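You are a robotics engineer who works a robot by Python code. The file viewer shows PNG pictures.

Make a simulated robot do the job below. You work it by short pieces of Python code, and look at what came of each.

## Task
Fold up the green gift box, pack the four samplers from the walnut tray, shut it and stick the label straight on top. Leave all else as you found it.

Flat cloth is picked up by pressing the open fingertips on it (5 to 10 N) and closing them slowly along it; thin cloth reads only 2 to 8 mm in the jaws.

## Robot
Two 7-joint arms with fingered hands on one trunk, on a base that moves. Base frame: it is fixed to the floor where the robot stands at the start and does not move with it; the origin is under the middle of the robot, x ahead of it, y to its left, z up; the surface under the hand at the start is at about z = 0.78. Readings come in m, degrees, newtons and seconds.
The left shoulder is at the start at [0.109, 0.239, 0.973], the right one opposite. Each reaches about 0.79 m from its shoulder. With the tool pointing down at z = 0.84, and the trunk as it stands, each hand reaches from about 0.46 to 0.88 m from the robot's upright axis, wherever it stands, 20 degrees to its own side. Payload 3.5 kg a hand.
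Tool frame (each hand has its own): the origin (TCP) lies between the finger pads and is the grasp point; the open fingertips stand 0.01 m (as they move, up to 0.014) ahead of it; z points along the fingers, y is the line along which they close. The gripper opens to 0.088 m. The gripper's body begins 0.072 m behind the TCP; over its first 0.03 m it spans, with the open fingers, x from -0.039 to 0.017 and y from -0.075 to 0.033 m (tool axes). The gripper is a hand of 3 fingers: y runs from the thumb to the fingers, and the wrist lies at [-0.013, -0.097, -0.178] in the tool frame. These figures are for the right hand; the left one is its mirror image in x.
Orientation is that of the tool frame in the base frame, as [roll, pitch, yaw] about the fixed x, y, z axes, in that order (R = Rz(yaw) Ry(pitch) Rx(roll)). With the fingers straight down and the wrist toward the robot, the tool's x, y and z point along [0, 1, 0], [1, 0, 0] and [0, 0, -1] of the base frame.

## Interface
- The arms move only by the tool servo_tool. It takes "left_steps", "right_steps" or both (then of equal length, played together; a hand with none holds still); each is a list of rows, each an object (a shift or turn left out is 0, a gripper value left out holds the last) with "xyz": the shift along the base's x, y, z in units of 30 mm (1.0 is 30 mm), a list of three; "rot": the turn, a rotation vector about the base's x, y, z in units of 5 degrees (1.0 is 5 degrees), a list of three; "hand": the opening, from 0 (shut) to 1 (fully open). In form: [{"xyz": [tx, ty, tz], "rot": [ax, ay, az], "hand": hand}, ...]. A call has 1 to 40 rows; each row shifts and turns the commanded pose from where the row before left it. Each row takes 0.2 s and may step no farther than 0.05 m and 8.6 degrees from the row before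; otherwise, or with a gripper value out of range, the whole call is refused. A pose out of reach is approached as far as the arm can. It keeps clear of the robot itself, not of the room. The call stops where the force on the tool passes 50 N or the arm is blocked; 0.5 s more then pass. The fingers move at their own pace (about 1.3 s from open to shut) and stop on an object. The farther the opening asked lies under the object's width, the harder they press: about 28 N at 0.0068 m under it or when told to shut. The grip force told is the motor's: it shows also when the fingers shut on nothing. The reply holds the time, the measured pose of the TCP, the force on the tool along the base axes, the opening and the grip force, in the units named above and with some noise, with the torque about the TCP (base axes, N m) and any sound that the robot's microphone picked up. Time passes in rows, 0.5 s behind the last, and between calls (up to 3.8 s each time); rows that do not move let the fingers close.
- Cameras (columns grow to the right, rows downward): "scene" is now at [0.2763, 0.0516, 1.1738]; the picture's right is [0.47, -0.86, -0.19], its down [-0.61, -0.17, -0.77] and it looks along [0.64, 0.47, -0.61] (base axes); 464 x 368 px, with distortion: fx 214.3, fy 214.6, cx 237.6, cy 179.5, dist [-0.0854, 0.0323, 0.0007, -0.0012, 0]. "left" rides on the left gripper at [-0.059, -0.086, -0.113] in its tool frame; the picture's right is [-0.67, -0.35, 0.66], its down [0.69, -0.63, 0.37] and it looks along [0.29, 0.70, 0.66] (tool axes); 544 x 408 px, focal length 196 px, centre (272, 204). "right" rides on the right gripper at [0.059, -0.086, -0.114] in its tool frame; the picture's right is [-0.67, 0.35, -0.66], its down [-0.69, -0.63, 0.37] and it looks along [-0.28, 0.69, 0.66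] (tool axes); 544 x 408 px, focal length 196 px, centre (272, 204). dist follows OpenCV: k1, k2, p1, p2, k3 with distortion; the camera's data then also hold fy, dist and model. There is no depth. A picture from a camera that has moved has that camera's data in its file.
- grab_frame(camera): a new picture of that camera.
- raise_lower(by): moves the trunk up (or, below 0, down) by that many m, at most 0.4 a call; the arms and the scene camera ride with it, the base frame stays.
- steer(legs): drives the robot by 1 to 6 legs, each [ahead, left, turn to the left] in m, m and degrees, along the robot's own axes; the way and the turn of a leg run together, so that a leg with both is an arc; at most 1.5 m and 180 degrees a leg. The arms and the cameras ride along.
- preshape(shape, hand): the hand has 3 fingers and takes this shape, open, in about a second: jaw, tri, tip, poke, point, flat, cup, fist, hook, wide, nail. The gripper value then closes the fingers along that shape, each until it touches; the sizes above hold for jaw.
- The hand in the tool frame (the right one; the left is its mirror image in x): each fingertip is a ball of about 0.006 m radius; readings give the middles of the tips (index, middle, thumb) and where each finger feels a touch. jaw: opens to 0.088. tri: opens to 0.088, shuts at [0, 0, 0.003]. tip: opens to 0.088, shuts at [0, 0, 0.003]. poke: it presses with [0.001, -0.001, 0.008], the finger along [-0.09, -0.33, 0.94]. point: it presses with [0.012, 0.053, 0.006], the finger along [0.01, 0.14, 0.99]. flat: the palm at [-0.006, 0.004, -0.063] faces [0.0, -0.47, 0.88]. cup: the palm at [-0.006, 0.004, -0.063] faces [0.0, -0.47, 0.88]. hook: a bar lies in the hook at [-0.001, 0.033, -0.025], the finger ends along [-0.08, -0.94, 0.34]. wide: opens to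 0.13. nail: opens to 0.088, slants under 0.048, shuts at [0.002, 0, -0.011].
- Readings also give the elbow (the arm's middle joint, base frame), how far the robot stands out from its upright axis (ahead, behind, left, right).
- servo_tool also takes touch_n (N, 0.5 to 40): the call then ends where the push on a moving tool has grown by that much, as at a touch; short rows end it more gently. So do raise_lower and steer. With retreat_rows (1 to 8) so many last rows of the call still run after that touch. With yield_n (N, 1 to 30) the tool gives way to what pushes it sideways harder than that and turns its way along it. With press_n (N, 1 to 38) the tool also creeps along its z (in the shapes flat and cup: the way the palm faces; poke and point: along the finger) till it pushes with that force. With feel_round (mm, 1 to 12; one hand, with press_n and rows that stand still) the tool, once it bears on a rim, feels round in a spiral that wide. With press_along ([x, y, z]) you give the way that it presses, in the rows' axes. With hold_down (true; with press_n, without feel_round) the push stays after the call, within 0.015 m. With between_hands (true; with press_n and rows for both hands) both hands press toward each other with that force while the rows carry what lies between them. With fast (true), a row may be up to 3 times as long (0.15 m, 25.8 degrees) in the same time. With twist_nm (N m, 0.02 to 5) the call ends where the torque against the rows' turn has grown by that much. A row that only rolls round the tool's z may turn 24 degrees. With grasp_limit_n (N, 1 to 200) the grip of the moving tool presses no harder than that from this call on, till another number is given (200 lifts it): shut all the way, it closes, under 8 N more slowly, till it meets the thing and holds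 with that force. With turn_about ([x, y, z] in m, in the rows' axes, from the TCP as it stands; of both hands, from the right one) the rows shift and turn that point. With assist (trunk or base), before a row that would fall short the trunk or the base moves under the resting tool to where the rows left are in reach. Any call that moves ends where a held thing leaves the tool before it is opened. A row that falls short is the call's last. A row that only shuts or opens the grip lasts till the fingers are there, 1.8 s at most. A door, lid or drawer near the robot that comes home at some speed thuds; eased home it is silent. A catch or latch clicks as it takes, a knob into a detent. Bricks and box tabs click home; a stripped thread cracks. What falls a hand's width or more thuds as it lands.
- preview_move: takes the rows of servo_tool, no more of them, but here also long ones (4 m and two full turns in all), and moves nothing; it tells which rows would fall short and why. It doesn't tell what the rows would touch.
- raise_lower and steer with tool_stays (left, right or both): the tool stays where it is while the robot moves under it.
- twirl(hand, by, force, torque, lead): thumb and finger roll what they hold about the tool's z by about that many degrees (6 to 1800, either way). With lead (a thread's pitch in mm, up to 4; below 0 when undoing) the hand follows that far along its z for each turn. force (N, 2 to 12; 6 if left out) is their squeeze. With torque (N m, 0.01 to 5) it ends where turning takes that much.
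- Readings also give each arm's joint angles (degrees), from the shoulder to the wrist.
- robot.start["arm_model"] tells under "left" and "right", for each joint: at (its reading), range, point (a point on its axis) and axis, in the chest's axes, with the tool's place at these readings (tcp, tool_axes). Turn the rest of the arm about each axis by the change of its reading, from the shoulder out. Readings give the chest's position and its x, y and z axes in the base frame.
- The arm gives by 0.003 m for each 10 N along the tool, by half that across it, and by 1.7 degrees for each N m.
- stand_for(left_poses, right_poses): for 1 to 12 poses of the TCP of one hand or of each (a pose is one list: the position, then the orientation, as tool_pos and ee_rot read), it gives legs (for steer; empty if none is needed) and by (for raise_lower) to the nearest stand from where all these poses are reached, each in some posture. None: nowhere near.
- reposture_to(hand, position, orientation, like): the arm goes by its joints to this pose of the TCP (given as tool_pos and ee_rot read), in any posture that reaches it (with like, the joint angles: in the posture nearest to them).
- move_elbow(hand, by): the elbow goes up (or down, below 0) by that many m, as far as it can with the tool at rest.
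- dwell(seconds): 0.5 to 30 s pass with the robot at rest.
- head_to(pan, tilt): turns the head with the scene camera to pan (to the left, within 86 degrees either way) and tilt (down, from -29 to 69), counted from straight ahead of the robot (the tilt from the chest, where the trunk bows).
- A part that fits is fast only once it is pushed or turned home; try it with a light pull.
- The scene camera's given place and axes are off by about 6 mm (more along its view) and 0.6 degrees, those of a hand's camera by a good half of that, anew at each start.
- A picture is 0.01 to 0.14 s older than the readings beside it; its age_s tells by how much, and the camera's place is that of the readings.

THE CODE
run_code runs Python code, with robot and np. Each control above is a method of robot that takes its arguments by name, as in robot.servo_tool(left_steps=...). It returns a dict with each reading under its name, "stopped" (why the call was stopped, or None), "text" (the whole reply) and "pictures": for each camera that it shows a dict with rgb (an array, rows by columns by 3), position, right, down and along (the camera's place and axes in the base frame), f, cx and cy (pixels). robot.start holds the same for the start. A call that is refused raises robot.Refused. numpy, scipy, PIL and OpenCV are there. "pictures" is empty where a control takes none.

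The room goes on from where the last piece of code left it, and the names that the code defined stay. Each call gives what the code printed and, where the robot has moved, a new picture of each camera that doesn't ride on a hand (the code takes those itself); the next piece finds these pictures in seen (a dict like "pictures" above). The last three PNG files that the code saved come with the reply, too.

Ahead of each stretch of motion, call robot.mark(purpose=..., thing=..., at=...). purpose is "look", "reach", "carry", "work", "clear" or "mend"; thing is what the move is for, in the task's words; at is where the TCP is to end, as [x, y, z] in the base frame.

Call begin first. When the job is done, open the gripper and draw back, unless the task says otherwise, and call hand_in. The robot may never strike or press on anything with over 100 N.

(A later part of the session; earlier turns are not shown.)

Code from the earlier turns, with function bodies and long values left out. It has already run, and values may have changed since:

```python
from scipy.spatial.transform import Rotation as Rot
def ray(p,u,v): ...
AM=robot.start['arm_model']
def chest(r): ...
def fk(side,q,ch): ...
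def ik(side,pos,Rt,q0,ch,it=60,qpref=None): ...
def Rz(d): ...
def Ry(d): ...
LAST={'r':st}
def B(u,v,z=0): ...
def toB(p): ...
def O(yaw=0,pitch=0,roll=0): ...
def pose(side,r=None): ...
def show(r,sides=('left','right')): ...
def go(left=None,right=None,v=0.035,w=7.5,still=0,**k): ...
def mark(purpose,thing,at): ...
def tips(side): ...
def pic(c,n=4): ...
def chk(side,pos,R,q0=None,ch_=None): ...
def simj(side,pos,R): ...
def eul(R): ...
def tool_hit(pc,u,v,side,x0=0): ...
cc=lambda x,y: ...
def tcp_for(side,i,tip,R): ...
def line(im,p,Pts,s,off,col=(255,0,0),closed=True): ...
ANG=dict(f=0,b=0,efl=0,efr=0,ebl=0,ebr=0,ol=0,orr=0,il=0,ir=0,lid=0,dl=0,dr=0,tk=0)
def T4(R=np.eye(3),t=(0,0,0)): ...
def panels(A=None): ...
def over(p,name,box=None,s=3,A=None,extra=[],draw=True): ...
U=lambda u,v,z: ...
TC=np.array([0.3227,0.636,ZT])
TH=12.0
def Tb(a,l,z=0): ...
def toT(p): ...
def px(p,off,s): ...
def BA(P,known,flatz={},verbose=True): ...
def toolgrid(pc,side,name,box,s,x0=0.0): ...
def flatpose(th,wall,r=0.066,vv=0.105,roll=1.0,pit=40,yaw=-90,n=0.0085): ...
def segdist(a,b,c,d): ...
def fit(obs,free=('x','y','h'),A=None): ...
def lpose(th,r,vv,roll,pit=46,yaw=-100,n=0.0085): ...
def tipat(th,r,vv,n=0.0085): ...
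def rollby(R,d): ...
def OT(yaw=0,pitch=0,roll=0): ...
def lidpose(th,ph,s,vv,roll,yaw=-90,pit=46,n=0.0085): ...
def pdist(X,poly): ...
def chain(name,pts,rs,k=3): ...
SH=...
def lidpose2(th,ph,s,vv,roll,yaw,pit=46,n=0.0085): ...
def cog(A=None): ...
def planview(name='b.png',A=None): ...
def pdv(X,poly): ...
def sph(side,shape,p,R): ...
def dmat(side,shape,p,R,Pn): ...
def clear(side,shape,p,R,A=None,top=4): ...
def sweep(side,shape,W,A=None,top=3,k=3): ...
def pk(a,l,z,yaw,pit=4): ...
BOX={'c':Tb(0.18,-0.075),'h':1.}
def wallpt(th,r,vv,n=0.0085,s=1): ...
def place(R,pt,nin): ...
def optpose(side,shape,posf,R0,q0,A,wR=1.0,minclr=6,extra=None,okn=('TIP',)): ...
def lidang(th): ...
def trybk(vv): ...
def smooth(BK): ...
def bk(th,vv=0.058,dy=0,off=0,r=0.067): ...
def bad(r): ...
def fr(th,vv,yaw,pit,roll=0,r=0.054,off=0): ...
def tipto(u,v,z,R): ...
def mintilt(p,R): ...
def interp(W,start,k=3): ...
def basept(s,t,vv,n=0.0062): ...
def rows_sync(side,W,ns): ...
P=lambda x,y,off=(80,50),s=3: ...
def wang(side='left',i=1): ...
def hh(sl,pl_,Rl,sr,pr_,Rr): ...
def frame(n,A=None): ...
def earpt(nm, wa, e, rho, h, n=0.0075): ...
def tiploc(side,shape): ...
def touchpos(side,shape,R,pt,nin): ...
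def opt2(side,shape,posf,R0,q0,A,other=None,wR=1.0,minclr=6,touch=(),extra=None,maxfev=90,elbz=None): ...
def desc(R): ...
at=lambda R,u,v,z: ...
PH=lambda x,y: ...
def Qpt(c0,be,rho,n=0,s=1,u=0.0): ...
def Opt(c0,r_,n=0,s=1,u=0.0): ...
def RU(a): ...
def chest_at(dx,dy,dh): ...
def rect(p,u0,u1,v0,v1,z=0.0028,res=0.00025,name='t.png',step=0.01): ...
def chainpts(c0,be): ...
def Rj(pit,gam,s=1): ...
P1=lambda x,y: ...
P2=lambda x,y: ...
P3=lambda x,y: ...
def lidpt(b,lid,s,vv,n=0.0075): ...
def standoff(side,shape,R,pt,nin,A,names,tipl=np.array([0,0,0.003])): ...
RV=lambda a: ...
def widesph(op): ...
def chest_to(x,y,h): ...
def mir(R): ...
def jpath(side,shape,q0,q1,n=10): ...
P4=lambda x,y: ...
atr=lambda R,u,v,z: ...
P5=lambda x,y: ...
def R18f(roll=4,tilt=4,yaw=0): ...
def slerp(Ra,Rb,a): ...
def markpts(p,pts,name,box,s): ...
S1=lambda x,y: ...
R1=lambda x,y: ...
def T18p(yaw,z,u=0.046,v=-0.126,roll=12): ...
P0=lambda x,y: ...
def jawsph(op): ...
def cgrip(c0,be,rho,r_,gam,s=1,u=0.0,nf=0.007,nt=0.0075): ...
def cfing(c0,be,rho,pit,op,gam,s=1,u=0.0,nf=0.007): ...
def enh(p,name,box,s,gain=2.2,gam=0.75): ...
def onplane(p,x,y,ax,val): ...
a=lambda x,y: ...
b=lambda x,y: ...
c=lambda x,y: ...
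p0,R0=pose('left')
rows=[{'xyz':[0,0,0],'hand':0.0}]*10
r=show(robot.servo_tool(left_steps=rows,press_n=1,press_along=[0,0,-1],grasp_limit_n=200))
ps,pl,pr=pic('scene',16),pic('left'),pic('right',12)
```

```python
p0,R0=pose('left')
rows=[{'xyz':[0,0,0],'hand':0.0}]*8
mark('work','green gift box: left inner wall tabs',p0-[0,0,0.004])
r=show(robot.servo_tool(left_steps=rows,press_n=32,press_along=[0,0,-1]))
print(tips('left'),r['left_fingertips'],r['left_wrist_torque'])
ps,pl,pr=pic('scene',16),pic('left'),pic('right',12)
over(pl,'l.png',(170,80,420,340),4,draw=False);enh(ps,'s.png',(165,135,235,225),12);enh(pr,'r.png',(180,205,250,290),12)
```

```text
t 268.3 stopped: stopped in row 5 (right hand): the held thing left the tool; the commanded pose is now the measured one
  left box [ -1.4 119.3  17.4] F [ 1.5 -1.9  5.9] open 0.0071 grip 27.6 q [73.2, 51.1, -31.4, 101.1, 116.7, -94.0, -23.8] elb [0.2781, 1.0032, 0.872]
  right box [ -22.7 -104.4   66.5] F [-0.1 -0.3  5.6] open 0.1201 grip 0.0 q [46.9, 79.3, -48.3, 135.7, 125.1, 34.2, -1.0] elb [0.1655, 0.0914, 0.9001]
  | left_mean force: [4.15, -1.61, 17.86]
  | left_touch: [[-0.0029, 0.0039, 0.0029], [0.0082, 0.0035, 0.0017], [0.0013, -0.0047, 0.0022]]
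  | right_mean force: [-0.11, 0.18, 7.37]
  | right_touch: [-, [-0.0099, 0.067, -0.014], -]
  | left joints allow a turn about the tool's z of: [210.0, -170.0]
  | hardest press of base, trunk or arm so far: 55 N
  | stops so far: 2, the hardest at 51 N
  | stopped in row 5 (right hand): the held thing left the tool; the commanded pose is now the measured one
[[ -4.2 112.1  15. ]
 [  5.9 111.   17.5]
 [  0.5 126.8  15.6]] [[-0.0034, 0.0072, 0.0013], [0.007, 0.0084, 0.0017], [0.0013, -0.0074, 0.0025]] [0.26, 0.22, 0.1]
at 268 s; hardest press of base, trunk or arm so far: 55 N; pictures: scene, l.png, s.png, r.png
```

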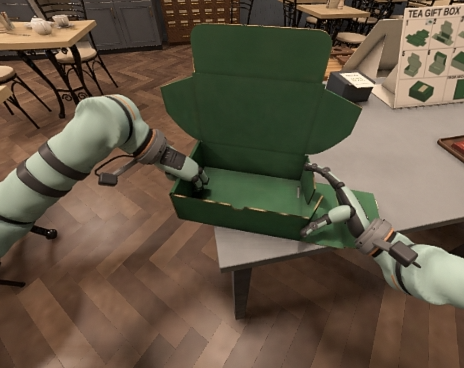

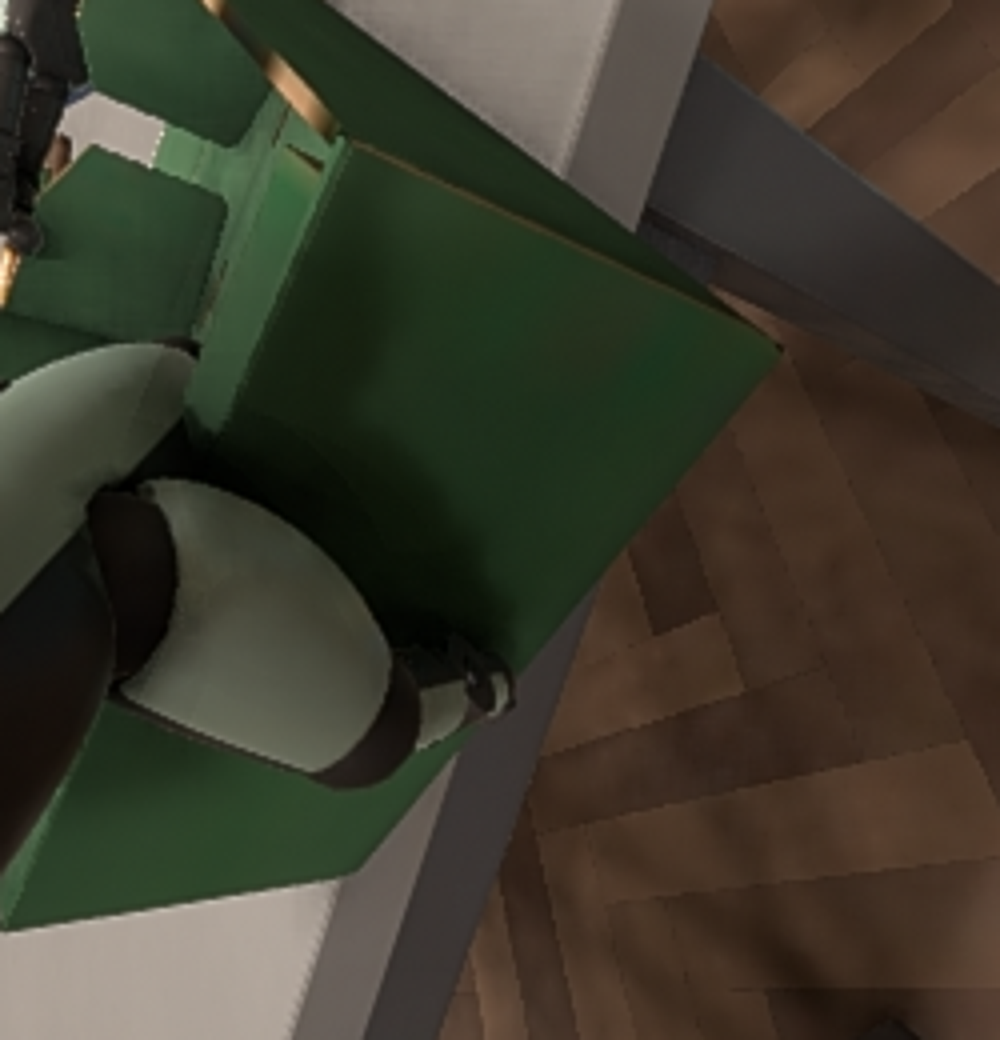

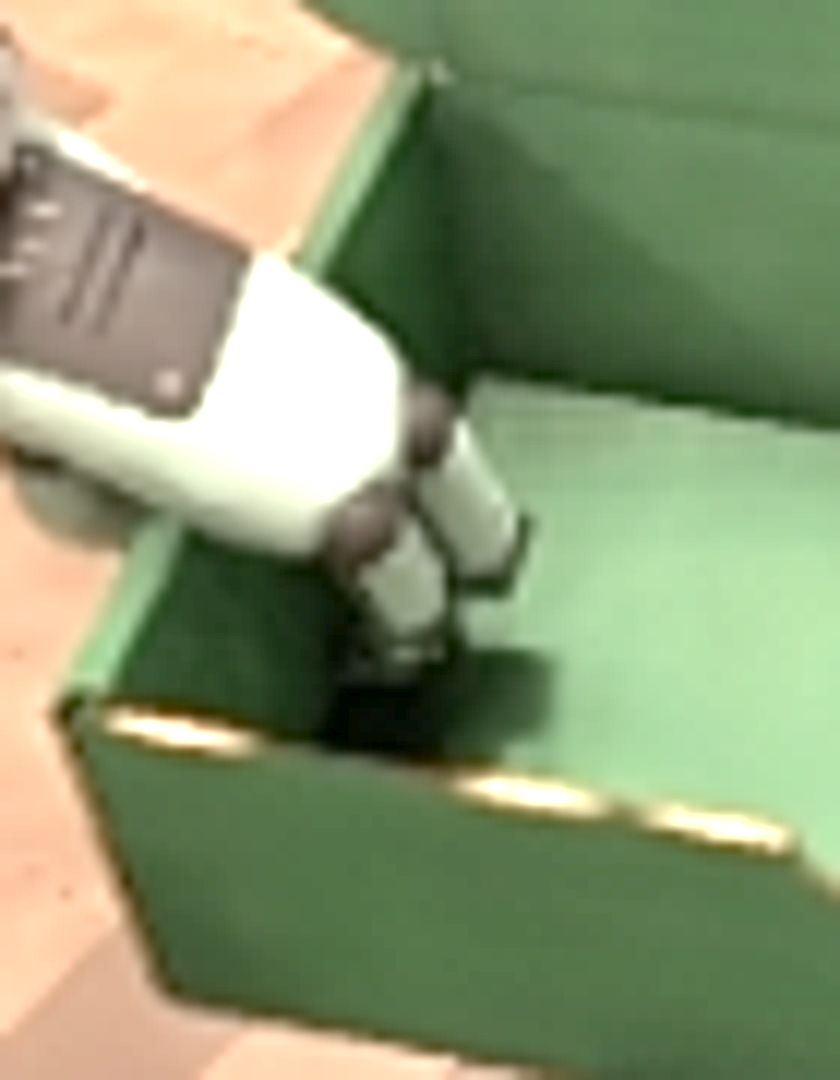

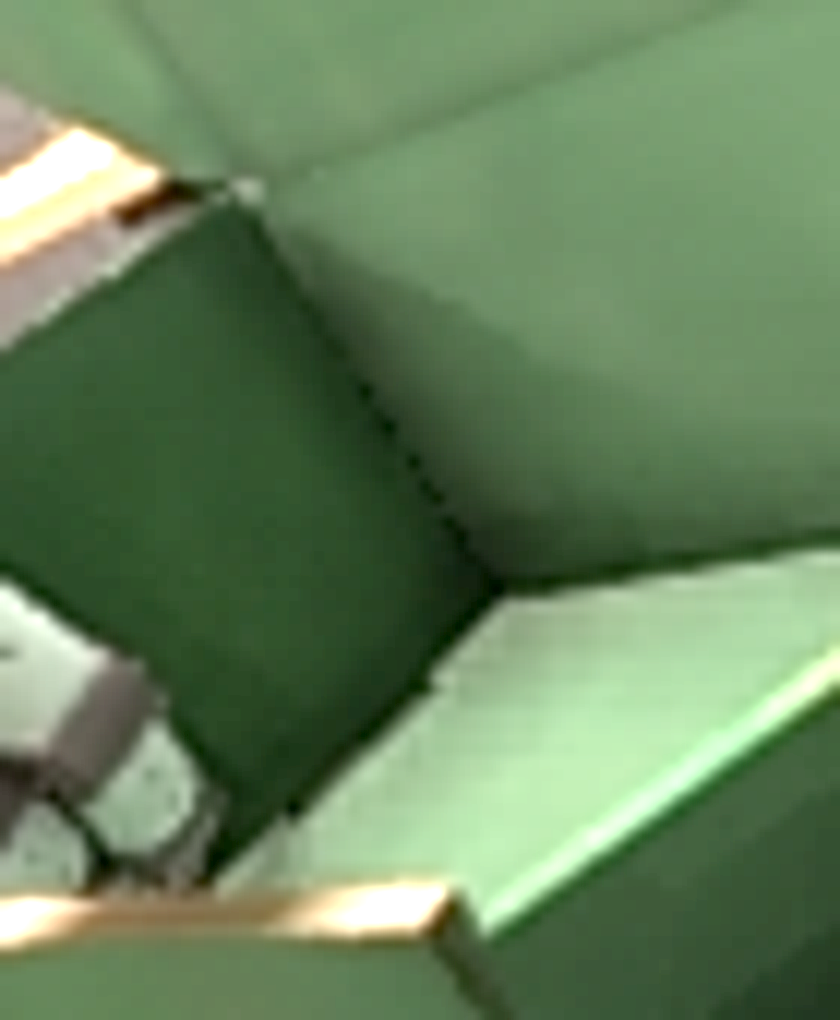

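```python
p0,R0=pose('left')
mark('work','green gift box: left inner wall tabs',p0-[0,0,0.004])
r=show(robot.servo_tool(right_steps=[{'xyz':[0,0,-0.002/0.03]}]*2))
rows=[{'xyz':[0,0,0],'hand':0.0}]*9
r=show(robot.servo_tool(left_steps=rows,press_n=35,press_along=[0,0,-1],grasp_limit_n=9))
print(tips('left'),r['left_fingertips'],r['left_wrist_torque'],tips('right'))
ps,pl,pr=pic('scene',16),pic('left'),pic('right',12)
over(pl,'l.png',(170,80,420,340),4,draw=False);enh(ps,'s.png',(165,135,235,225),12);enh(pr,'r.png',(180,205,250,290),12)
```

```text
t 269.2 stopped: None
  left box [ -1.5 119.3  17.4] F [ 2.4 -2.4  5.9] open 0.0071 grip 28.1 q [73.1, 51.1, -31.4, 101.0, 116.6, -94.0, -24.0] elb [0.2781, 1.0032, 0.872]
  right box [ -24.  -104.9   65.7] F [-0.7 -0.4 11.6] open 0.1201 grip 0.1 q [46.4, 78.7, -48.1, 135.3, 123.8, 33.9, -1.0] elb [0.1661, 0.0891, 0.8942]
  | left_touch: [[-0.0033, 0.0034, 0.002], [0.0078, 0.0039, 0.0014], [0.0002, -0.0053, 0.0026]]
  | right_touch: [-, [-0.0102, 0.0686, -0.0158], -]
  | right joints allow a turn about the tool's z of: [30.0, -20.0]
  | hardest press of base, trunk or arm so far: 55 N
  | stops so far: 2, the hardest at 51 N
t 271.2 stopped: None
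  left box [ -2.7 116.7  15.3] F [ 5.3 -3.5 33.9] open 0.0089 grip 8.7 q [73.1, 50.8, -31.9, 100.3, 116.4, -94.0, -23.9] elb [0.279, 0.9991, 0.8714]
  right box [ -24.5 -105.6   67.7] F [-0.7 -0.8 17.5] open 0.1196 grip 0.1 q [46.5, 78.4, -48.1, 134.8, 123.5, 33.6, -0.9] elb [0.1673, 0.0913, 0.8962]
  | left_mean force: [4.22, -2.91, 29.88]
  | left_touch: [[-0.0036, 0.0033, 0.0012], [0.0085, 0.003, 0.002], [0.0034, -0.0058, 0.0029]]
  | right_mean force: [0.2, 0.05, 14.73]
  | right_touch: [-, [-0.0113, 0.0673, -0.0158], -]
  | left joints allow a turn about the tool's z of: [210.0, -170.0]
  | hardest press of base, trunk or arm so far: 55 N
  | stops so far: 2, the hardest at 51 N
[[ -5.9 109.1  12. ]
 [  6.1 109.2  15.9]
 [  0.8 126.8  14. ]] [[-0.004, 0.0077, 0.002], [0.0086, 0.0076, 0.0015], [0.003, -0.01, 0.0026]] [0.67, 0.73, 0.24] [[  35.1 -111.9   89.9]
 [  41.2 -113.1   76.4]
 [ -89.  -113.5   52.2]]
at 271 s; hardest press of base, trunk or arm so far: 55 N; pictures: scene, l.png, s.png, r.png
```

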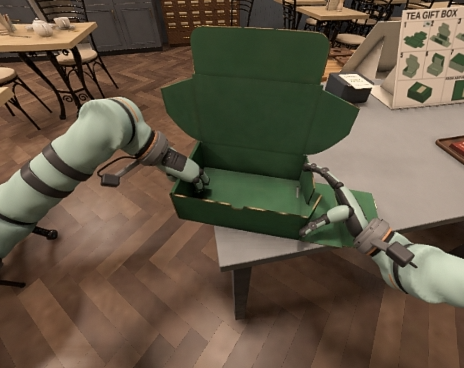

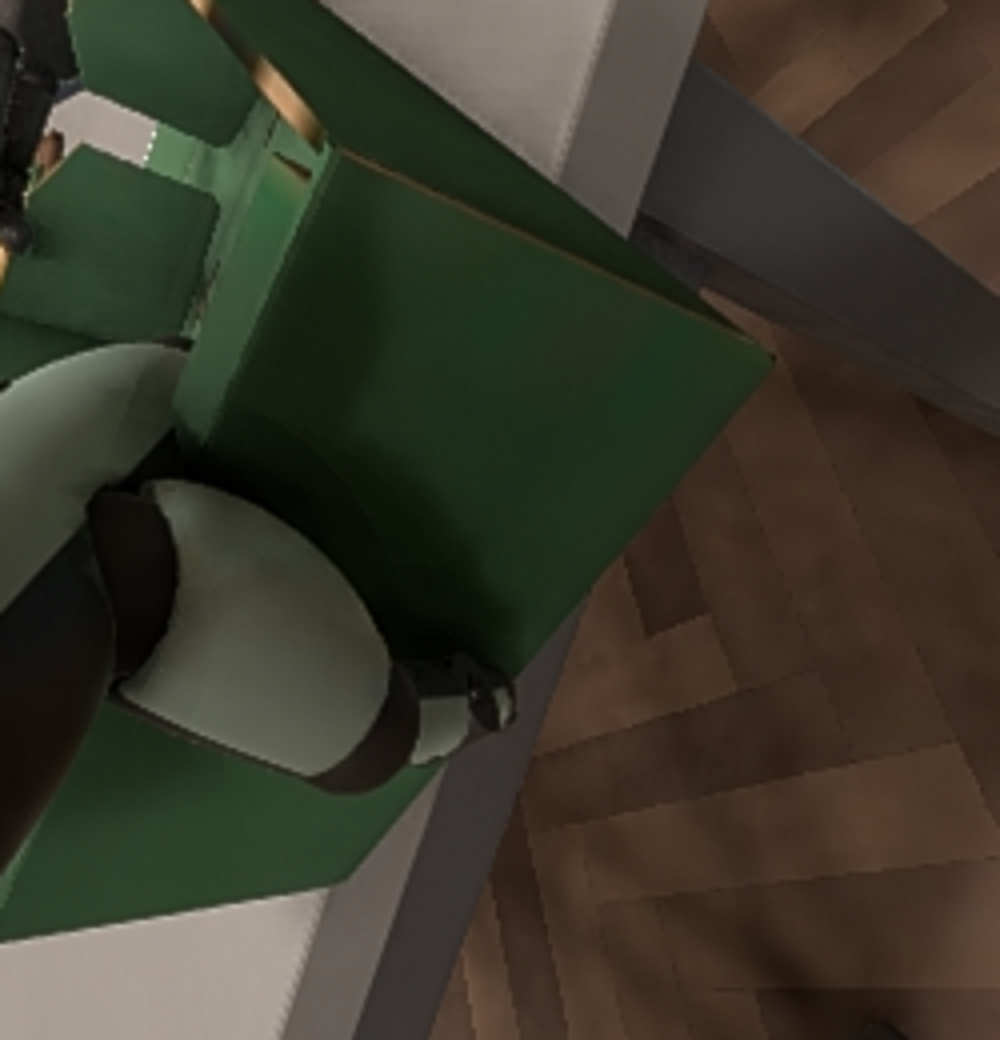

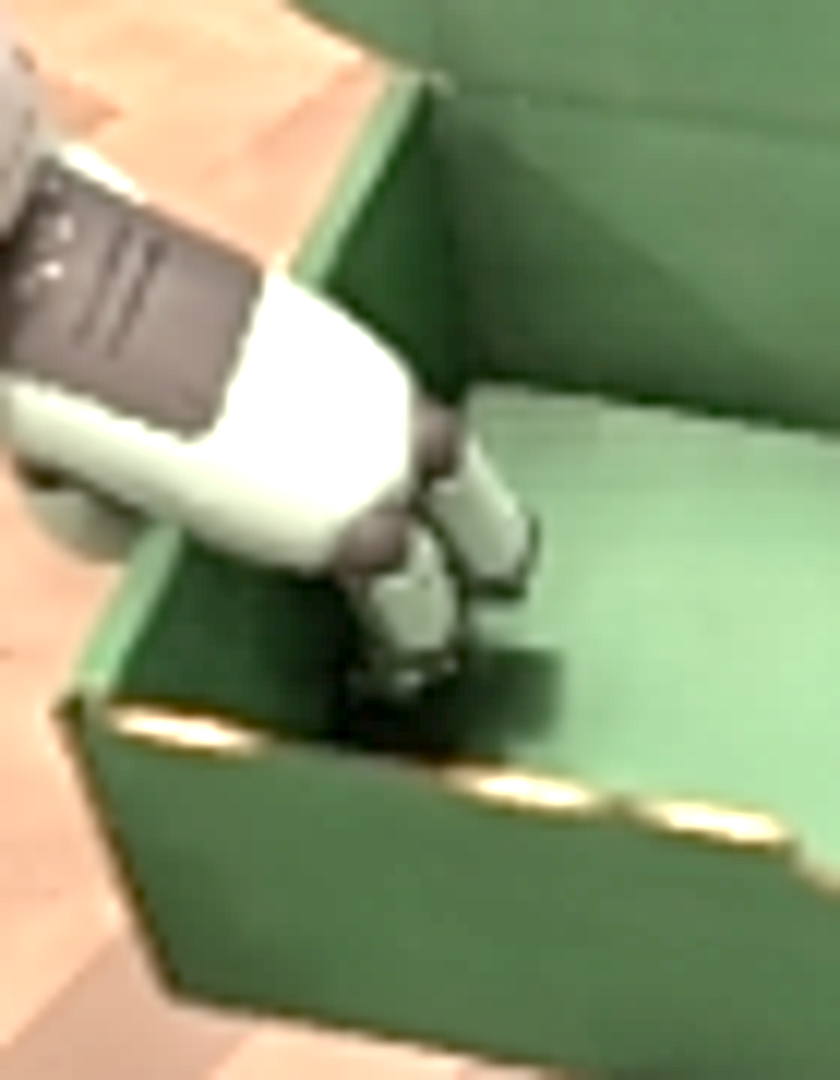

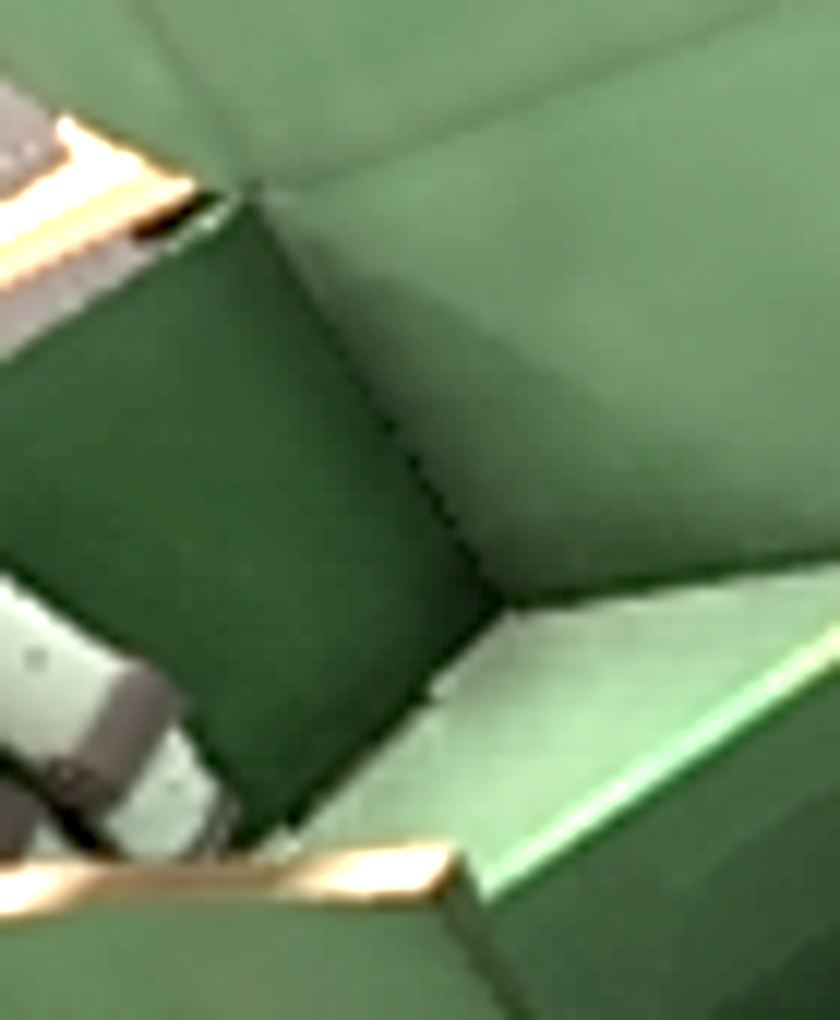

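```python
print(list(SH.keys()))
print(desc(pose('right')[1]), desc(pose('left')[1]))
for n,c_,r_ in SH['poke']: print(n,np.round(c_),r_)
```

```text
['flat', 'poke', 'wide1']
z[ 0.04  0.99 -0.14] y[ 0.97 -0.    0.25] z[ 0.27  0.04 -0.96] y[ 0.01 -1.   -0.04]
idxTIP [0. 4. 4.] 6.0
idx0 [ 1.  9. -7.] 6.833333333333333
idx0 [  2.  15. -17.] 7.666666666666666
idx1 [  3.  20. -28.] 8.5
idx1 [  5.  20. -41.] 9.333333333333334
idx1 [  7.  21. -53.] 10.166666666666666
idxroot [  9.  21. -66.] 11
midTIP [ -7.  -5. -38.] 6.0
mid0 [ -7.   3. -35.] 6.833333333333333
mid0 [ -8.  12. -33.] 7.666666666666666
mid1 [ -8.  20. -30.] 8.5
mid1 [ -8.  22. -42.] 9.333333333333334
mid1 [ -8.  23. -54.] 10.166666666666666
midroot [ -8.  25. -66.] 11
thbTIP [ 10.   0. -33.] 7.0
thb0 [  8. -11. -35.] 8.666666666666668
thb0 [  7. -22. -38.] 10.333333333333334
thb1 [  5. -33. -40.] 12.0
thb1 [  4. -31. -52.] 13.0
thb1 [  4. -30. -63.] 14.0
thbroot [  3. -28. -75.] 15
at 271 s; hardest press of base, trunk or arm so far: 55 N; pictures: none, as the robot has not moved
```

```python
BOX['c']=B(0.002,0.002,0)
ANG.update(f=90,b=90,ol=90,il=180,efl=90,ebl=90,efr=68,ebr=64)
c_old=BOX['c'].copy(); shift=-0.072*(Rz(TH)@[0,1,0])
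pL,RL=pose('left'); pL=pL+[0,0,0.002]
BOX['c']=c_old+shift
q0=np.array(LAST['r']['right_joint angles']); ch_=chest(LAST['r'])
def Rzy(z,y):
    z=U(*z);z/=np.linalg.norm(z);y=U(*y);y=y-z*(y@z);y/=np.linalg.norm(y);return np.column_stack([np.cross(y,z),y,z])
tipP=np.array([0.0,0.004,0.004])
for z,y in [((0.3,0.55,-0.78),(1,0,0)),((0.4,0.5,-0.77),(1,0.3,0)),((0.45,0.45,-0.77),(0.7,0.7,0)),((0.3,0.7,-0.65),(1,0,0)),((0.35,0.65,-0.65),(0.5,0.8,0.5))]:
    R=Rzy(z,y); p=B(-0.064,0.115,0.090)-R@tipP
    q,e=ik('right',p,R,q0,ch_,80)
    print(desc(R),'finger',np.round(Rz(BOX['h']).T@R@[-0.09,-0.33,0.94],2),np.round(q),'%.3f'%e,'elb',np.round(toT(fk('right',q,ch_)[2][3]),2),hh(0.08,pL+shift,RL,'poke',p,R),clear('right','poke',p,R,None,3),'cam',np.round(toB(p+R@[0.059,-0.086,-0.114])*1000))
print(np.array(AM['right']['range']).T)
print([np.round(toT(B(u,v))*1000) for u,v in [(-0.078,0.121),(0.078,0.121),(-0.078,-0.121),(-0.078,-0.2),(-0.07,-0.283)]])
BOX['c']=c_old
```

```text
z[ 0.3   0.55 -0.78] y[ 0.95 -0.17  0.25] finger [-0.03  0.5  -0.87] [101.  38. -68. 126. 162. 125. -94.] 0.000 elb [-0.04 -0.32  0.17] palm~idx0:15 idxTIP-il:4 idxTIP-ol:5 idxTIP-efl:8 cam [-185.  114.  194.]
z[ 0.4   0.5  -0.77] y[0.88 0.03 0.48] finger [ 0.11  0.38 -0.92] [110.  41. -82. 129. 160. 115. -91.] 0.000 elb [-0.04 -0.33  0.22] thbroot~idxTIP:16 idxTIP-il:4 idxTIP-ol:5 idxTIP-efl:8 cam [-206.  105.  163.]
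z[ 0.45  0.45 -0.77] y[0.55 0.55 0.64] finger [ 0.31  0.18 -0.93] [ 113.   52.  -90.  132.  162.   81. -101.] 0.010 elb [-0.07 -0.37  0.24] thbroot~idxTIP:16 idxTIP-il:3 idxTIP-ol:5 idxTIP-efl:8 cam [-208.   55.  124.]
z[ 0.3   0.7  -0.65] y[ 0.95 -0.22  0.2 ] finger [-0.03  0.67 -0.74] [102.  42. -74. 130. 162. 114. -73.] 0.000 elb [-0.05 -0.34  0.18] palm~idx0:15 idxTIP-il:4 idxTIP-ol:5 idxTIP-efl:8 cam [-185.   92.  191.]
z[ 0.36  0.66 -0.66] y[0.37 0.55 0.75] finger [ 0.29  0.39 -0.87] [101.  59. -85. 130. 152.  53. -88.] 0.000 elb [-0.1  -0.42  0.2 ] thbroot~idxTIP:16 idxTIP-il:3 idxTIP-ol:5 idxTIP-efl:8 cam [-190.   17.  103.]
[[ -66.  -23. -147.    2. -164. -164. -172.]
 [ 170.  147.  147.  144.  164.  164.  172.]]
[array([111.,   0.,   0.]), array([255., -60.,   0.]), array([  18., -223.,    0.]), array([ -13., -296.,    0.]), array([ -37., -376.,    0.])]
at 271 s; hardest press of base, trunk or arm so far: 55 N; pictures: none, as the robot has not moved
```

```python
for sh in (0.072,0.12):
  shift=-sh*(Rz(TH)@[0,1,0]); BOX['c']=c_old+shift
  for yaw,pit,gam in [(90,25,20),(90,40,20),(70,30,10),(60,35,0),(60,45,10),(45,40,0),(75,50,15)]:
    R=O(yaw,pit)@Ry(-gam); p=B(-0.064,0.115,0.090)-R@tipP
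    q,e=ik('right',p,R,[60,55,-20,120,115,-70,-20],ch_,80)
    print(sh,yaw,pit,gam,desc(R),'fing',np.round(Rz(BOX['h']).T@R@[-0.09,-0.33,0.94],2),np.round(q),'%.3f'%e,'elb',np.round(toT(fk('right',q,ch_)[2][3]),2),hh(0.08,pL+shift,RL,'poke',p,R),clear('right','poke',p,R,None,4).split(' ',3)[3],'cam',np.round(toB(p+R@[0.059,-0.086,-0.114])*1000))
BOX['c']=c_old
print(np.round(np.array(AM['right']['axis']),2)); print(np.round(np.array(AM['right']['point']),3)); print(AM['right']['at'])
```

```text
0.072 90 25 20 z[ 0.34  0.4  -0.85] y[0.   0.91 0.42] fing [ 0.41  0.06 -0.91] [ 75.  40. -36. 120.  73. -70.  21.] 0.000 elb [-0.1  -0.37  0.07] thbroot~idxTIP:16 idxTIP-f:12 cam [-160.   -5.  134.]
0.072 90 40 20 z[ 0.34  0.6  -0.72] y[0.   0.77 0.64] fing [ 0.41  0.3  -0.87] [ 60.  34. -28. 122.  65. -57.   9.] 0.000 elb [-0.14 -0.36 -0.  ] thbroot~idxTIP:16 idxTIP-efl:8 cam [-160.  -12.  102.]
0.072 70 30 10 z[ 0.33  0.4  -0.85] y[0.3  0.81 0.5 ] fing [ 0.29  0.07 -0.95] [ 72.  36. -36. 125.  58. -78.  46.] 0.000 elb [-0.1  -0.36  0.04] thbroot~idxTIP:16 idxTIP-f:12 cam [-183.   19.  137.]
0.072 60 35 0 z[ 0.29  0.5  -0.82] y[0.41 0.71 0.57] fing [ 0.21  0.19 -0.96] [ 66.  32. -32. 126.  52. -77.  51.] 0.000 elb [-0.12 -0.35  0.01] thbroot~idxTIP:16 idxTIP-f:12 cam [-186.   22.  135.]
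0.072 60 45 10 z[ 0.5   0.52 -0.7 ] y[0.35 0.61 0.71] fing [ 0.42  0.23 -0.88] [ 54.  20. -30. 130.  31. -75.  40.] 0.000 elb [-0.16 -0.29 -0.05] thbroot~idxTIP:16 idxTIP-f:12 cam [-201.   34.  101.]
0.072 45 40 0 z[ 0.45  0.45 -0.77] y[0.54 0.54 0.64] fing [ 0.31  0.18 -0.93] [ 59.  19. -33. 130.  31. -90.  60.] 0.000 elb [-0.13 -0.29 -0.03] thbroot~idxTIP:16 idxTIP-f:12 cam [-208.   54.  123.]
0.072 75 50 15 z[ 0.44  0.65 -0.62] y[0.17 0.62 0.77] fing [ 0.44  0.36 -0.82] [ 49.  22. -25. 127.  43. -56.  17.] 0.000 elb [-0.18 -0.31 -0.06] thbroot~idxTIP:16 idxTIP-efl:8 cam [-183.    9.   85.]
0.12 90 25 20 z[ 0.34  0.4  -0.85] y[0.   0.91 0.42] fing [ 0.41  0.06 -0.91] [ 71.  47. -31. 122.  80. -66.  13.] 0.000 elb [-0.12 -0.41  0.07] thbroot~idxTIP:16 idxTIP-f:12 cam [-160.   -5.  134.]
0.12 90 40 20 z[ 0.34  0.6  -0.72] y[0.   0.77 0.64] fing [ 0.41  0.3  -0.87] [ 56.  40. -22. 123.  74. -54.   1.] 0.000 elb [-0.16 -0.39  0.  ] thbroot~idxTIP:16 idxTIP-efl:8 cam [-160.  -12.  102.]
0.12 70 30 10 z[ 0.33  0.4  -0.85] y[0.3  0.81 0.5 ] fing [ 0.29  0.07 -0.95] [ 67.  44. -31. 127.  64. -73.  40.] 0.000 elb [-0.13 -0.4   0.05] thbroot~idxTIP:16 idxTIP-f:12 cam [-183.   19.  137.]
0.12 60 35 0 z[ 0.29  0.5  -0.82] y[0.41 0.71 0.57] fing [ 0.21  0.19 -0.96] [ 62.  41. -27. 128.  59. -71.  46.] 0.000 elb [-0.14 -0.39  0.02] thbroot~idxTIP:16 idxTIP-f:12 cam [-186.   22.  135.]
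0.12 60 45 10 z[ 0.5   0.52 -0.7 ] y[0.35 0.61 0.71] fing [ 0.42  0.23 -0.88] [ 50.  27. -24. 133.  38. -71.  36.] 0.000 elb [-0.18 -0.33 -0.05] thbroot~idxTIP:16 idxTIP-f:12 cam [-201.   34.  101.]
0.12 45 40 0 z[ 0.45  0.45 -0.77] y[0.54 0.54 0.64] fing [ 0.31  0.18 -0.93] [ 56.  27. -27. 134.  37. -86.  57.] 0.000 elb [-0.15 -0.33 -0.03] thbroot~idxTIP:16 idxTIP-f:12 cam [-208.   54.  123.]
0.12 75 50 15 z[ 0.44  0.65 -0.62] y[0.17 0.62 0.77] fing [ 0.44  0.36 -0.82] [ 47.  29. -19. 128.  52. -53.  12.] 0.000 elb [-0.2  -0.35 -0.05] thbroot~idxTIP:16 idxTIP-efl:8 cam [-183.    9.   85.]
[[-0.   -0.96  0.29]
 [ 0.85 -0.16 -0.5 ]
 [ 0.49 -0.13  0.86]
 [-0.84  0.21  0.5 ]
 [ 0.    0.92 -0.38]
 [-0.01  0.13 -0.99]
 [ 0.86  0.   -0.52]]
[[ 0.036 -0.175 -0.   ]
 [ 0.047 -0.231  0.035]
 [ 0.091 -0.243  0.113]
 [ 0.201 -0.242  0.295]
 [ 0.217 -0.148  0.283]
 [ 0.218  0.032  0.208]
 [ 0.265  0.032  0.18 ]]
[147.99, 39.28, -93.31, 116.51, -122.15, 93.69, -98.62]
at 271 s; hardest press of base, trunk or arm so far: 55 N; pictures: none, as the robot has not moved
```

```python
c_old=BOX['c'].copy(); h_old=BOX['h']
c_new=np.r_[(TC+Rz(TH)@[0.137,-0.147,0])[:2],0.78]; h_new=-18.0
pR,RR=pose('right')
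Wup=[(pR+U(-0.004,0,0.02),RR),(pR+U(-0.002,0.0,0.085),Rot.from_rotvec(U(-np.radians(12),0,0)).as_matrix()@RR)]
sweep('right','wide1',Wup,None,top=3,k=2)
q1,e=ik('right',Wup[-1][0],Wup[-1][1],LAST['r']['right_joint angles'],ch_)
pLb=toB(pose('left')[0]); RLb=Rz(h_old).T@pose('left')[1]
BOX['c']=c_new;BOX['h']=h_new
pL1=B(*pLb)+[0,0,0.002]; RL1=Rz(h_new)@RLb
print('left',ik('left',pL1,RL1,LAST['r']['left_joint angles'],ch_), clear('right','wide1',*Wup[-1]))
Rk=O(88,22)@Ry(-14); pk=B(-0.064,0.115,0.090)-Rk@tipP; pk0=pk+U(-0.012,-0.045,0.045)
q2,e=ik('right',pk0,Rk,[72,43,-34,121,75,-70,20],ch_); print(np.round(q2),e,hh(0.08,pL1,RL1,'poke',pk,Rk),clear('right','poke',pk,Rk,None,5))
jpath('right','poke',q1,q2)
BOX['c']=c_old;BOX['h']=h_old
print(np.round(c_new,4),np.round(pL1,3))
```

```text
0 0.5 [ 48  79 -49 135 126  34  -2] e0.000 elb [-0.27 -0.5   0.12] thb1-f:5 thb1-efr:5 thb0-f:6
0 1.0 [ 50  81 -49 137 129  35  -3] e0.000 elb [-0.27 -0.51  0.13] thb1-f:6 thb1-efr:7 thb0-f:8
1 0.5 [ 63  88 -54 141 147  35 -13] e0.000 elb [-0.26 -0.51  0.18] thb0-f:27 thbTIP-f:27 thbTIP-efr:29
1 1.0 [ 88  95 -71 142 162  34 -18] e0.006 elb [-0.26 -0.5   0.24] midTIP-dr:30 midTIP-lid:31 mid0-dr:31
left (array([ 83.3307,  36.7442, -37.0795,  83.0691, 115.6984, -96.4378, -31.1107]), np.float64(4.2707913939990545e-06)) midTIP-lid:55 mid0-lid:55 mid1-lid:56 idxTIP-lid:59
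[ 81.  47. -32. 124.  84. -80.  36.] 0.00018257321248695447 flange~mid1:15 idxTIP-il:3 idxTIP-ol:5 idxTIP-efl:8 idxTIP-f:12 idx0-il:14
0.0 [-49. -45. 153.] tip [-47. -41. 153.] elb [-0.26 -0.5   0.24] flange-f:69 flange-efr:70
0.1 [-90. -12. 171.] tip [-90.  -8. 172.] elb [-0.24 -0.5   0.23] flange-f:69 flange-efr:70
0.2 [-132.    9.  179.] tip [-132.   12.  180.] elb [-0.22 -0.5   0.22] flange-f:76 flange-efr:77
0.3 [-166.   20.  178.] tip [-167.   24.  178.] elb [-0.2  -0.49  0.21] wrist-f:83 wrist-efr:85
0.4 [-189.   27.  168.] tip [-191.   30.  169.] elb [-0.18 -0.48  0.19] wrist-f:85 wrist-efr:86
0.5 [-199.   32.  155.] tip [-201.   35.  155.] elb [-0.16 -0.47  0.18] wrist-f:89 wrist-efr:91
0.6 [-196.   38.  141.] tip [-198.   41.  141.] elb [-0.14 -0.46  0.17] flange-f:95 wrist-f:97
0.7 [-179.   46.  131.] tip [-181.   49.  130.] elb [-0.13 -0.44  0.15] flange-f:98 wrist-f:106
0.8 [-152.   55.  126.] tip [-153.   58.  125.] elb [-0.12 -0.43  0.14] idxTIP-f:82 idx0-f:89
0.9 [-117.   62.  129.] tip [-118.   65.  127.] elb [-0.1  -0.41  0.13] idxTIP-f:56 idx0-f:66
1.0 [-77.  65. 137.] tip [-77.  68. 135.] elb [-0.09 -0.4   0.11] idxTIP-f:51 idx0-f:61
[0.4873 0.5207 0.78  ] [0.518 0.631 0.797]
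at 271 s; hardest press of base, trunk or arm so far: 55 N; pictures: none, as the robot has not moved
```

```python
Wup=[(pR+U(-0.005,0.002,0.018),RR),(pR+U(-0.002,0.035,0.052),RR)]
sweep('right','wide1',Wup,None,top=3,k=2)
q1,e=ik('right',Wup[-1][0],Wup[-1][1],LAST['r']['right_joint angles'],ch_)
print(clear('right','poke',*Wup[-1]))
jpath('right','poke',q1,q2)
for a in (0.3,0.6,1.0):
    p,R,_,_=fk('right',q1*(1-a)+q2*a,ch_); print(hh(0.08,*pose('left'),'poke',p,R))
```

```text
0 0.5 [ 49  79 -49 135 126  34  -2] e0.000 elb [-0.27 -0.5   0.12] thb1-f:5 thb1-efr:5 thb0-f:6
0 1.0 [ 50  80 -49 137 128  35  -4] e0.000 elb [-0.26 -0.5   0.13] thb1-f:5 thb1-efr:5 thb0-f:7
1 0.5 [ 57  79 -52 137 136  38 -10] e0.000 elb [-0.24 -0.5   0.13] thb1-f:9 thb0-f:10 thb1-efr:11
1 1.0 [ 63  77 -55 138 142  41 -16] e0.000 elb [-0.23 -0.5   0.14] thb0-f:24 thb1-f:25 thbTIP-f:25
thb1-efr:34 thb1-f:34 palm-efr:36 thbroot-efr:38
0.0 [-28. -73. 120.] tip [-27. -69. 121.] elb [-0.23 -0.5   0.14] thb1-efr:34 thb1-f:34
0.1 [-61. -44. 148.] tip [-60. -41. 150.] elb [-0.21 -0.49  0.13] flange-f:42 flange-efr:43
0.2 [-94. -25. 165.] tip [-94. -21. 166.] elb [-0.2  -0.48  0.13] flange-f:41 flange-efr:42
0.3 [-123.  -11.  169.] tip [-124.   -7.  171.] elb [-0.18 -0.47  0.12] flange-f:47 flange-efr:48
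0.4 [-144.   -2.  165.] tip [-145.    2.  165.] elb [-0.17 -0.46  0.12] flange-f:54 flange-efr:55
0.5 [-153.    4.  154.] tip [-154.    8.  154.] elb [-0.16 -0.46  0.12] flange-f:60 flange-efr:62
0.6 [-149.    9.  141.] tip [-151.   12.  141.] elb [-0.14 -0.44  0.11] flange-f:67 flange-efr:69
0.7 [-134.   12.  130.] tip [-135.   15.  129.] elb [-0.13 -0.43  0.11] idxTIP-f:70 thb1-f:74
0.8 [-108.   12.  125.] tip [-109.   15.  123.] elb [-0.12 -0.42  0.11] idxTIP-f:48 idx0-f:58
0.9 [-75.  10. 127.] tip [-75.  13. 125.] elb [-0.11 -0.41  0.11] idxTIP-f:41 idx0-f:52
1.0 [-38.   3. 137.] tip [-37.   6. 135.] elb [-0.09 -0.4   0.11] idxTIP-f:64 idx0-f:71
idxroot~idxTIP:147
idxroot~idxTIP:139
midroot~idxTIP:83
at 271 s; hardest press of base, trunk or arm so far: 55 N; pictures: none, as the robot has not moved
```

```python
mark('work','green gift box: left inner wall tabs',pose('left')[0]+[0,0,0.003])
r=show(robot.servo_tool(left_steps=[{'xyz':[0,0,0],'hand':0.0}]*6,press_n=1.5,press_along=[0,0,-1],grasp_limit_n=200))
mark('reach','green gift box: top of left wall',pk0)
pR,RR=pose('right')
Wup=[(pR+U(-0.005,0.002,0.020),RR,None,0.012),(pR+U(-0.002,0.035,0.056),RR,None,0.025)]
r=go(right=Wup)
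if r['stopped']: r=go(right=Wup[1:])
print(tips('right'))
ps,pl,pr=pic('scene'),pic('left'),pic('right')
over(pl,'l.png',None,2,draw=False);over(ps,'s.png',(130,90,400,280),4)
```

```text
t 272.8 stopped: None
  left box [ -4.5 116.6  16.8] F [-1.5 -3.6  1.3] open 0.0068 grip 28.0 q [73.3, 51.2, -31.8, 101.0, 116.6, -94.0, -23.8] elb [0.2796, 1.0023, 0.8743]
  right box [ -24.8 -107.9   67.8] F [-0.6  0.7 16.9] open 0.12 grip 0.1 q [46.3, 78.8, -47.9, 135.2, 123.4, 33.8, -1.0] elb [0.1664, 0.0902, 0.897]
  | left_mean force: [-0.86, -2.9, 7.47]
  | left_touch: [[-0.0041, 0.004, 0.0013], [0.009, 0.0041, 0.002], [0.0022, -0.0051, 0.0005]]
  | right_mean force: [-0.56, -0.17, 16.8]
  | right_touch: [-, [-0.0127, 0.0661, -0.0157], -]
  | left joints allow a turn about the tool's z of: [210.0, -170.0]
  | hardest press of base, trunk or arm so far: 55 N
  | stops so far: 2, the hardest at 51 N
t 274.1 stopped: None
  left box [ -2.9 122.2  14.4] F [ 4.8 24.2  0.3] open 0.0069 grip 28.3 q [71.2, 51.3, -29.3, 100.1, 118.6, -92.9, -27.7] elb [0.2697, 1.0069, 0.8654]
  right box [-30.3 -78.7 119. ] F [ -4.9 -23.5   1.8] open 0.117 grip 0.0 q [62.5, 81.4, -53.6, 140.2, 143.9, 38.3, -11.7] elb [0.199, 0.0966, 0.9337]
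  | left_touch: [[-0.005, 0.0038, 0.0027], [0.0085, 0.0038, 0.0029], [-0.008, -0.0147, -0.0693]]
  | right_touch: [-, -, [-0.0016, -0.0525, -0.0195]]
  | right joints allow a turn about the tool's z of: [20.0, -30.0]
  | hardest press of base, trunk or arm so far: 55 N
  | stops so far: 2, the hardest at 51 N
[[ 30.4 -83.1 138.5]
 [ 35.9 -84.  123.6]
 [-95.1 -88.5 106.4]]
at 274 s; hardest press of base, trunk or arm so far: 55 N; pictures: scene, l.png, s.png
```

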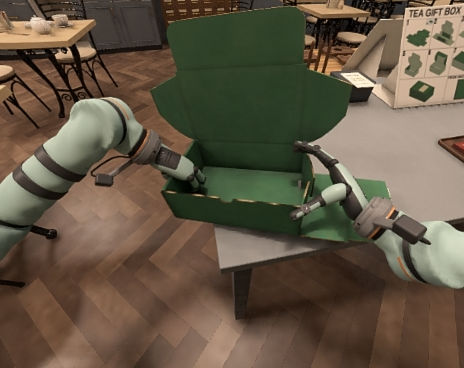

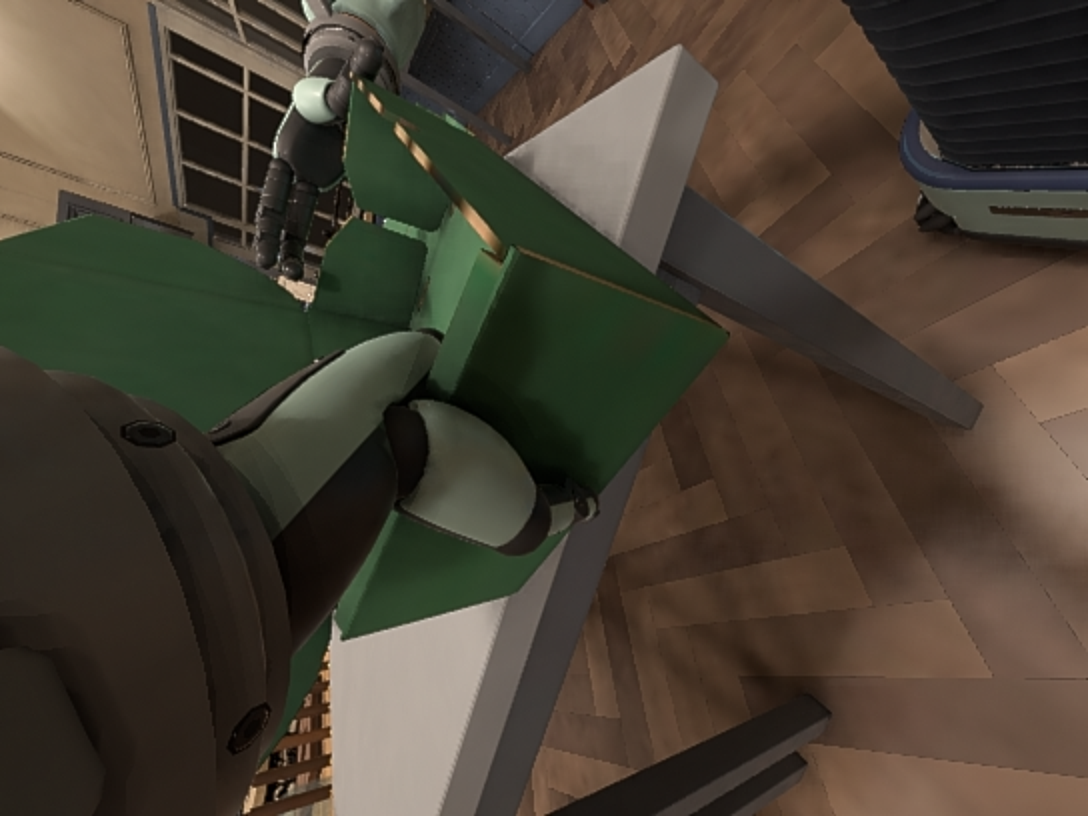

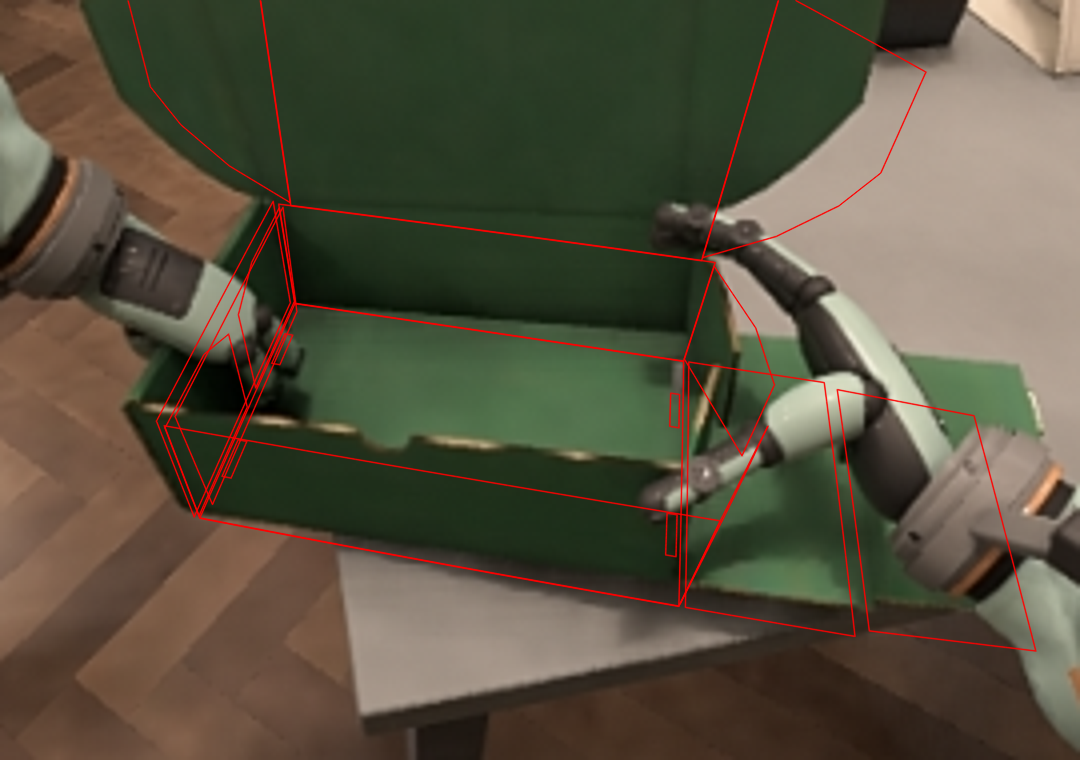

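```python
pR2,RR2=pose('right')
tgt=pR+U(-0.010,-0.002,0.016)
mark('mend','green gift box',tgt)
r=go(right=[(pR2+U(-0.001,-0.020,-0.018),RR2,None,0.007),(tgt+U(0,-0.006,0.0),RR2,None,0.007)])
print(tips('right'))
ps,pl,pr=pic('scene'),pic('left'),pic('right')
over(pl,'l.png',None,2,draw=False);over(ps,'s.png',(130,90,400,280),4);over(pr,'r.png',None,2,draw=False)
```

```text
t 276.8 stopped: None
  left box [ -4.  116.6  14.6] F [ 0.5 -0.1 -0.4] open 0.0069 grip 19.8 q [72.7, 51.3, -31.2, 101.5, 116.4, -93.4, -24.4] elb [0.277, 1.0032, 0.8705]
  right box [ -32.7 -109.2   83.5] F [ 1.3 -0.2 -0.5] open 0.1178 grip 0.0 q [48.4, 82.7, -48.2, 138.9, 128.4, 35.8, -1.4] elb [0.1644, 0.087, 0.9171]
  | left_touch: [[-0.0046, 0.0025, 0.0016], [0.0106, 0.0049, 0.0023], [0.0024, -0.0059, 0.0016]]
  | right joints allow a turn about the tool's z of: [30.0, -320.0]
  | hardest press of base, trunk or arm so far: 55 N
  | stops so far: 2, the hardest at 51 N
[[  27.8 -115.8  103.1]
 [  33.2 -116.7   89.7]
 [ -97.8 -116.9   70.6]]
at 277 s; hardest press of base, trunk or arm so far: 55 N; pictures: scene, l.png, s.png, r.png
```

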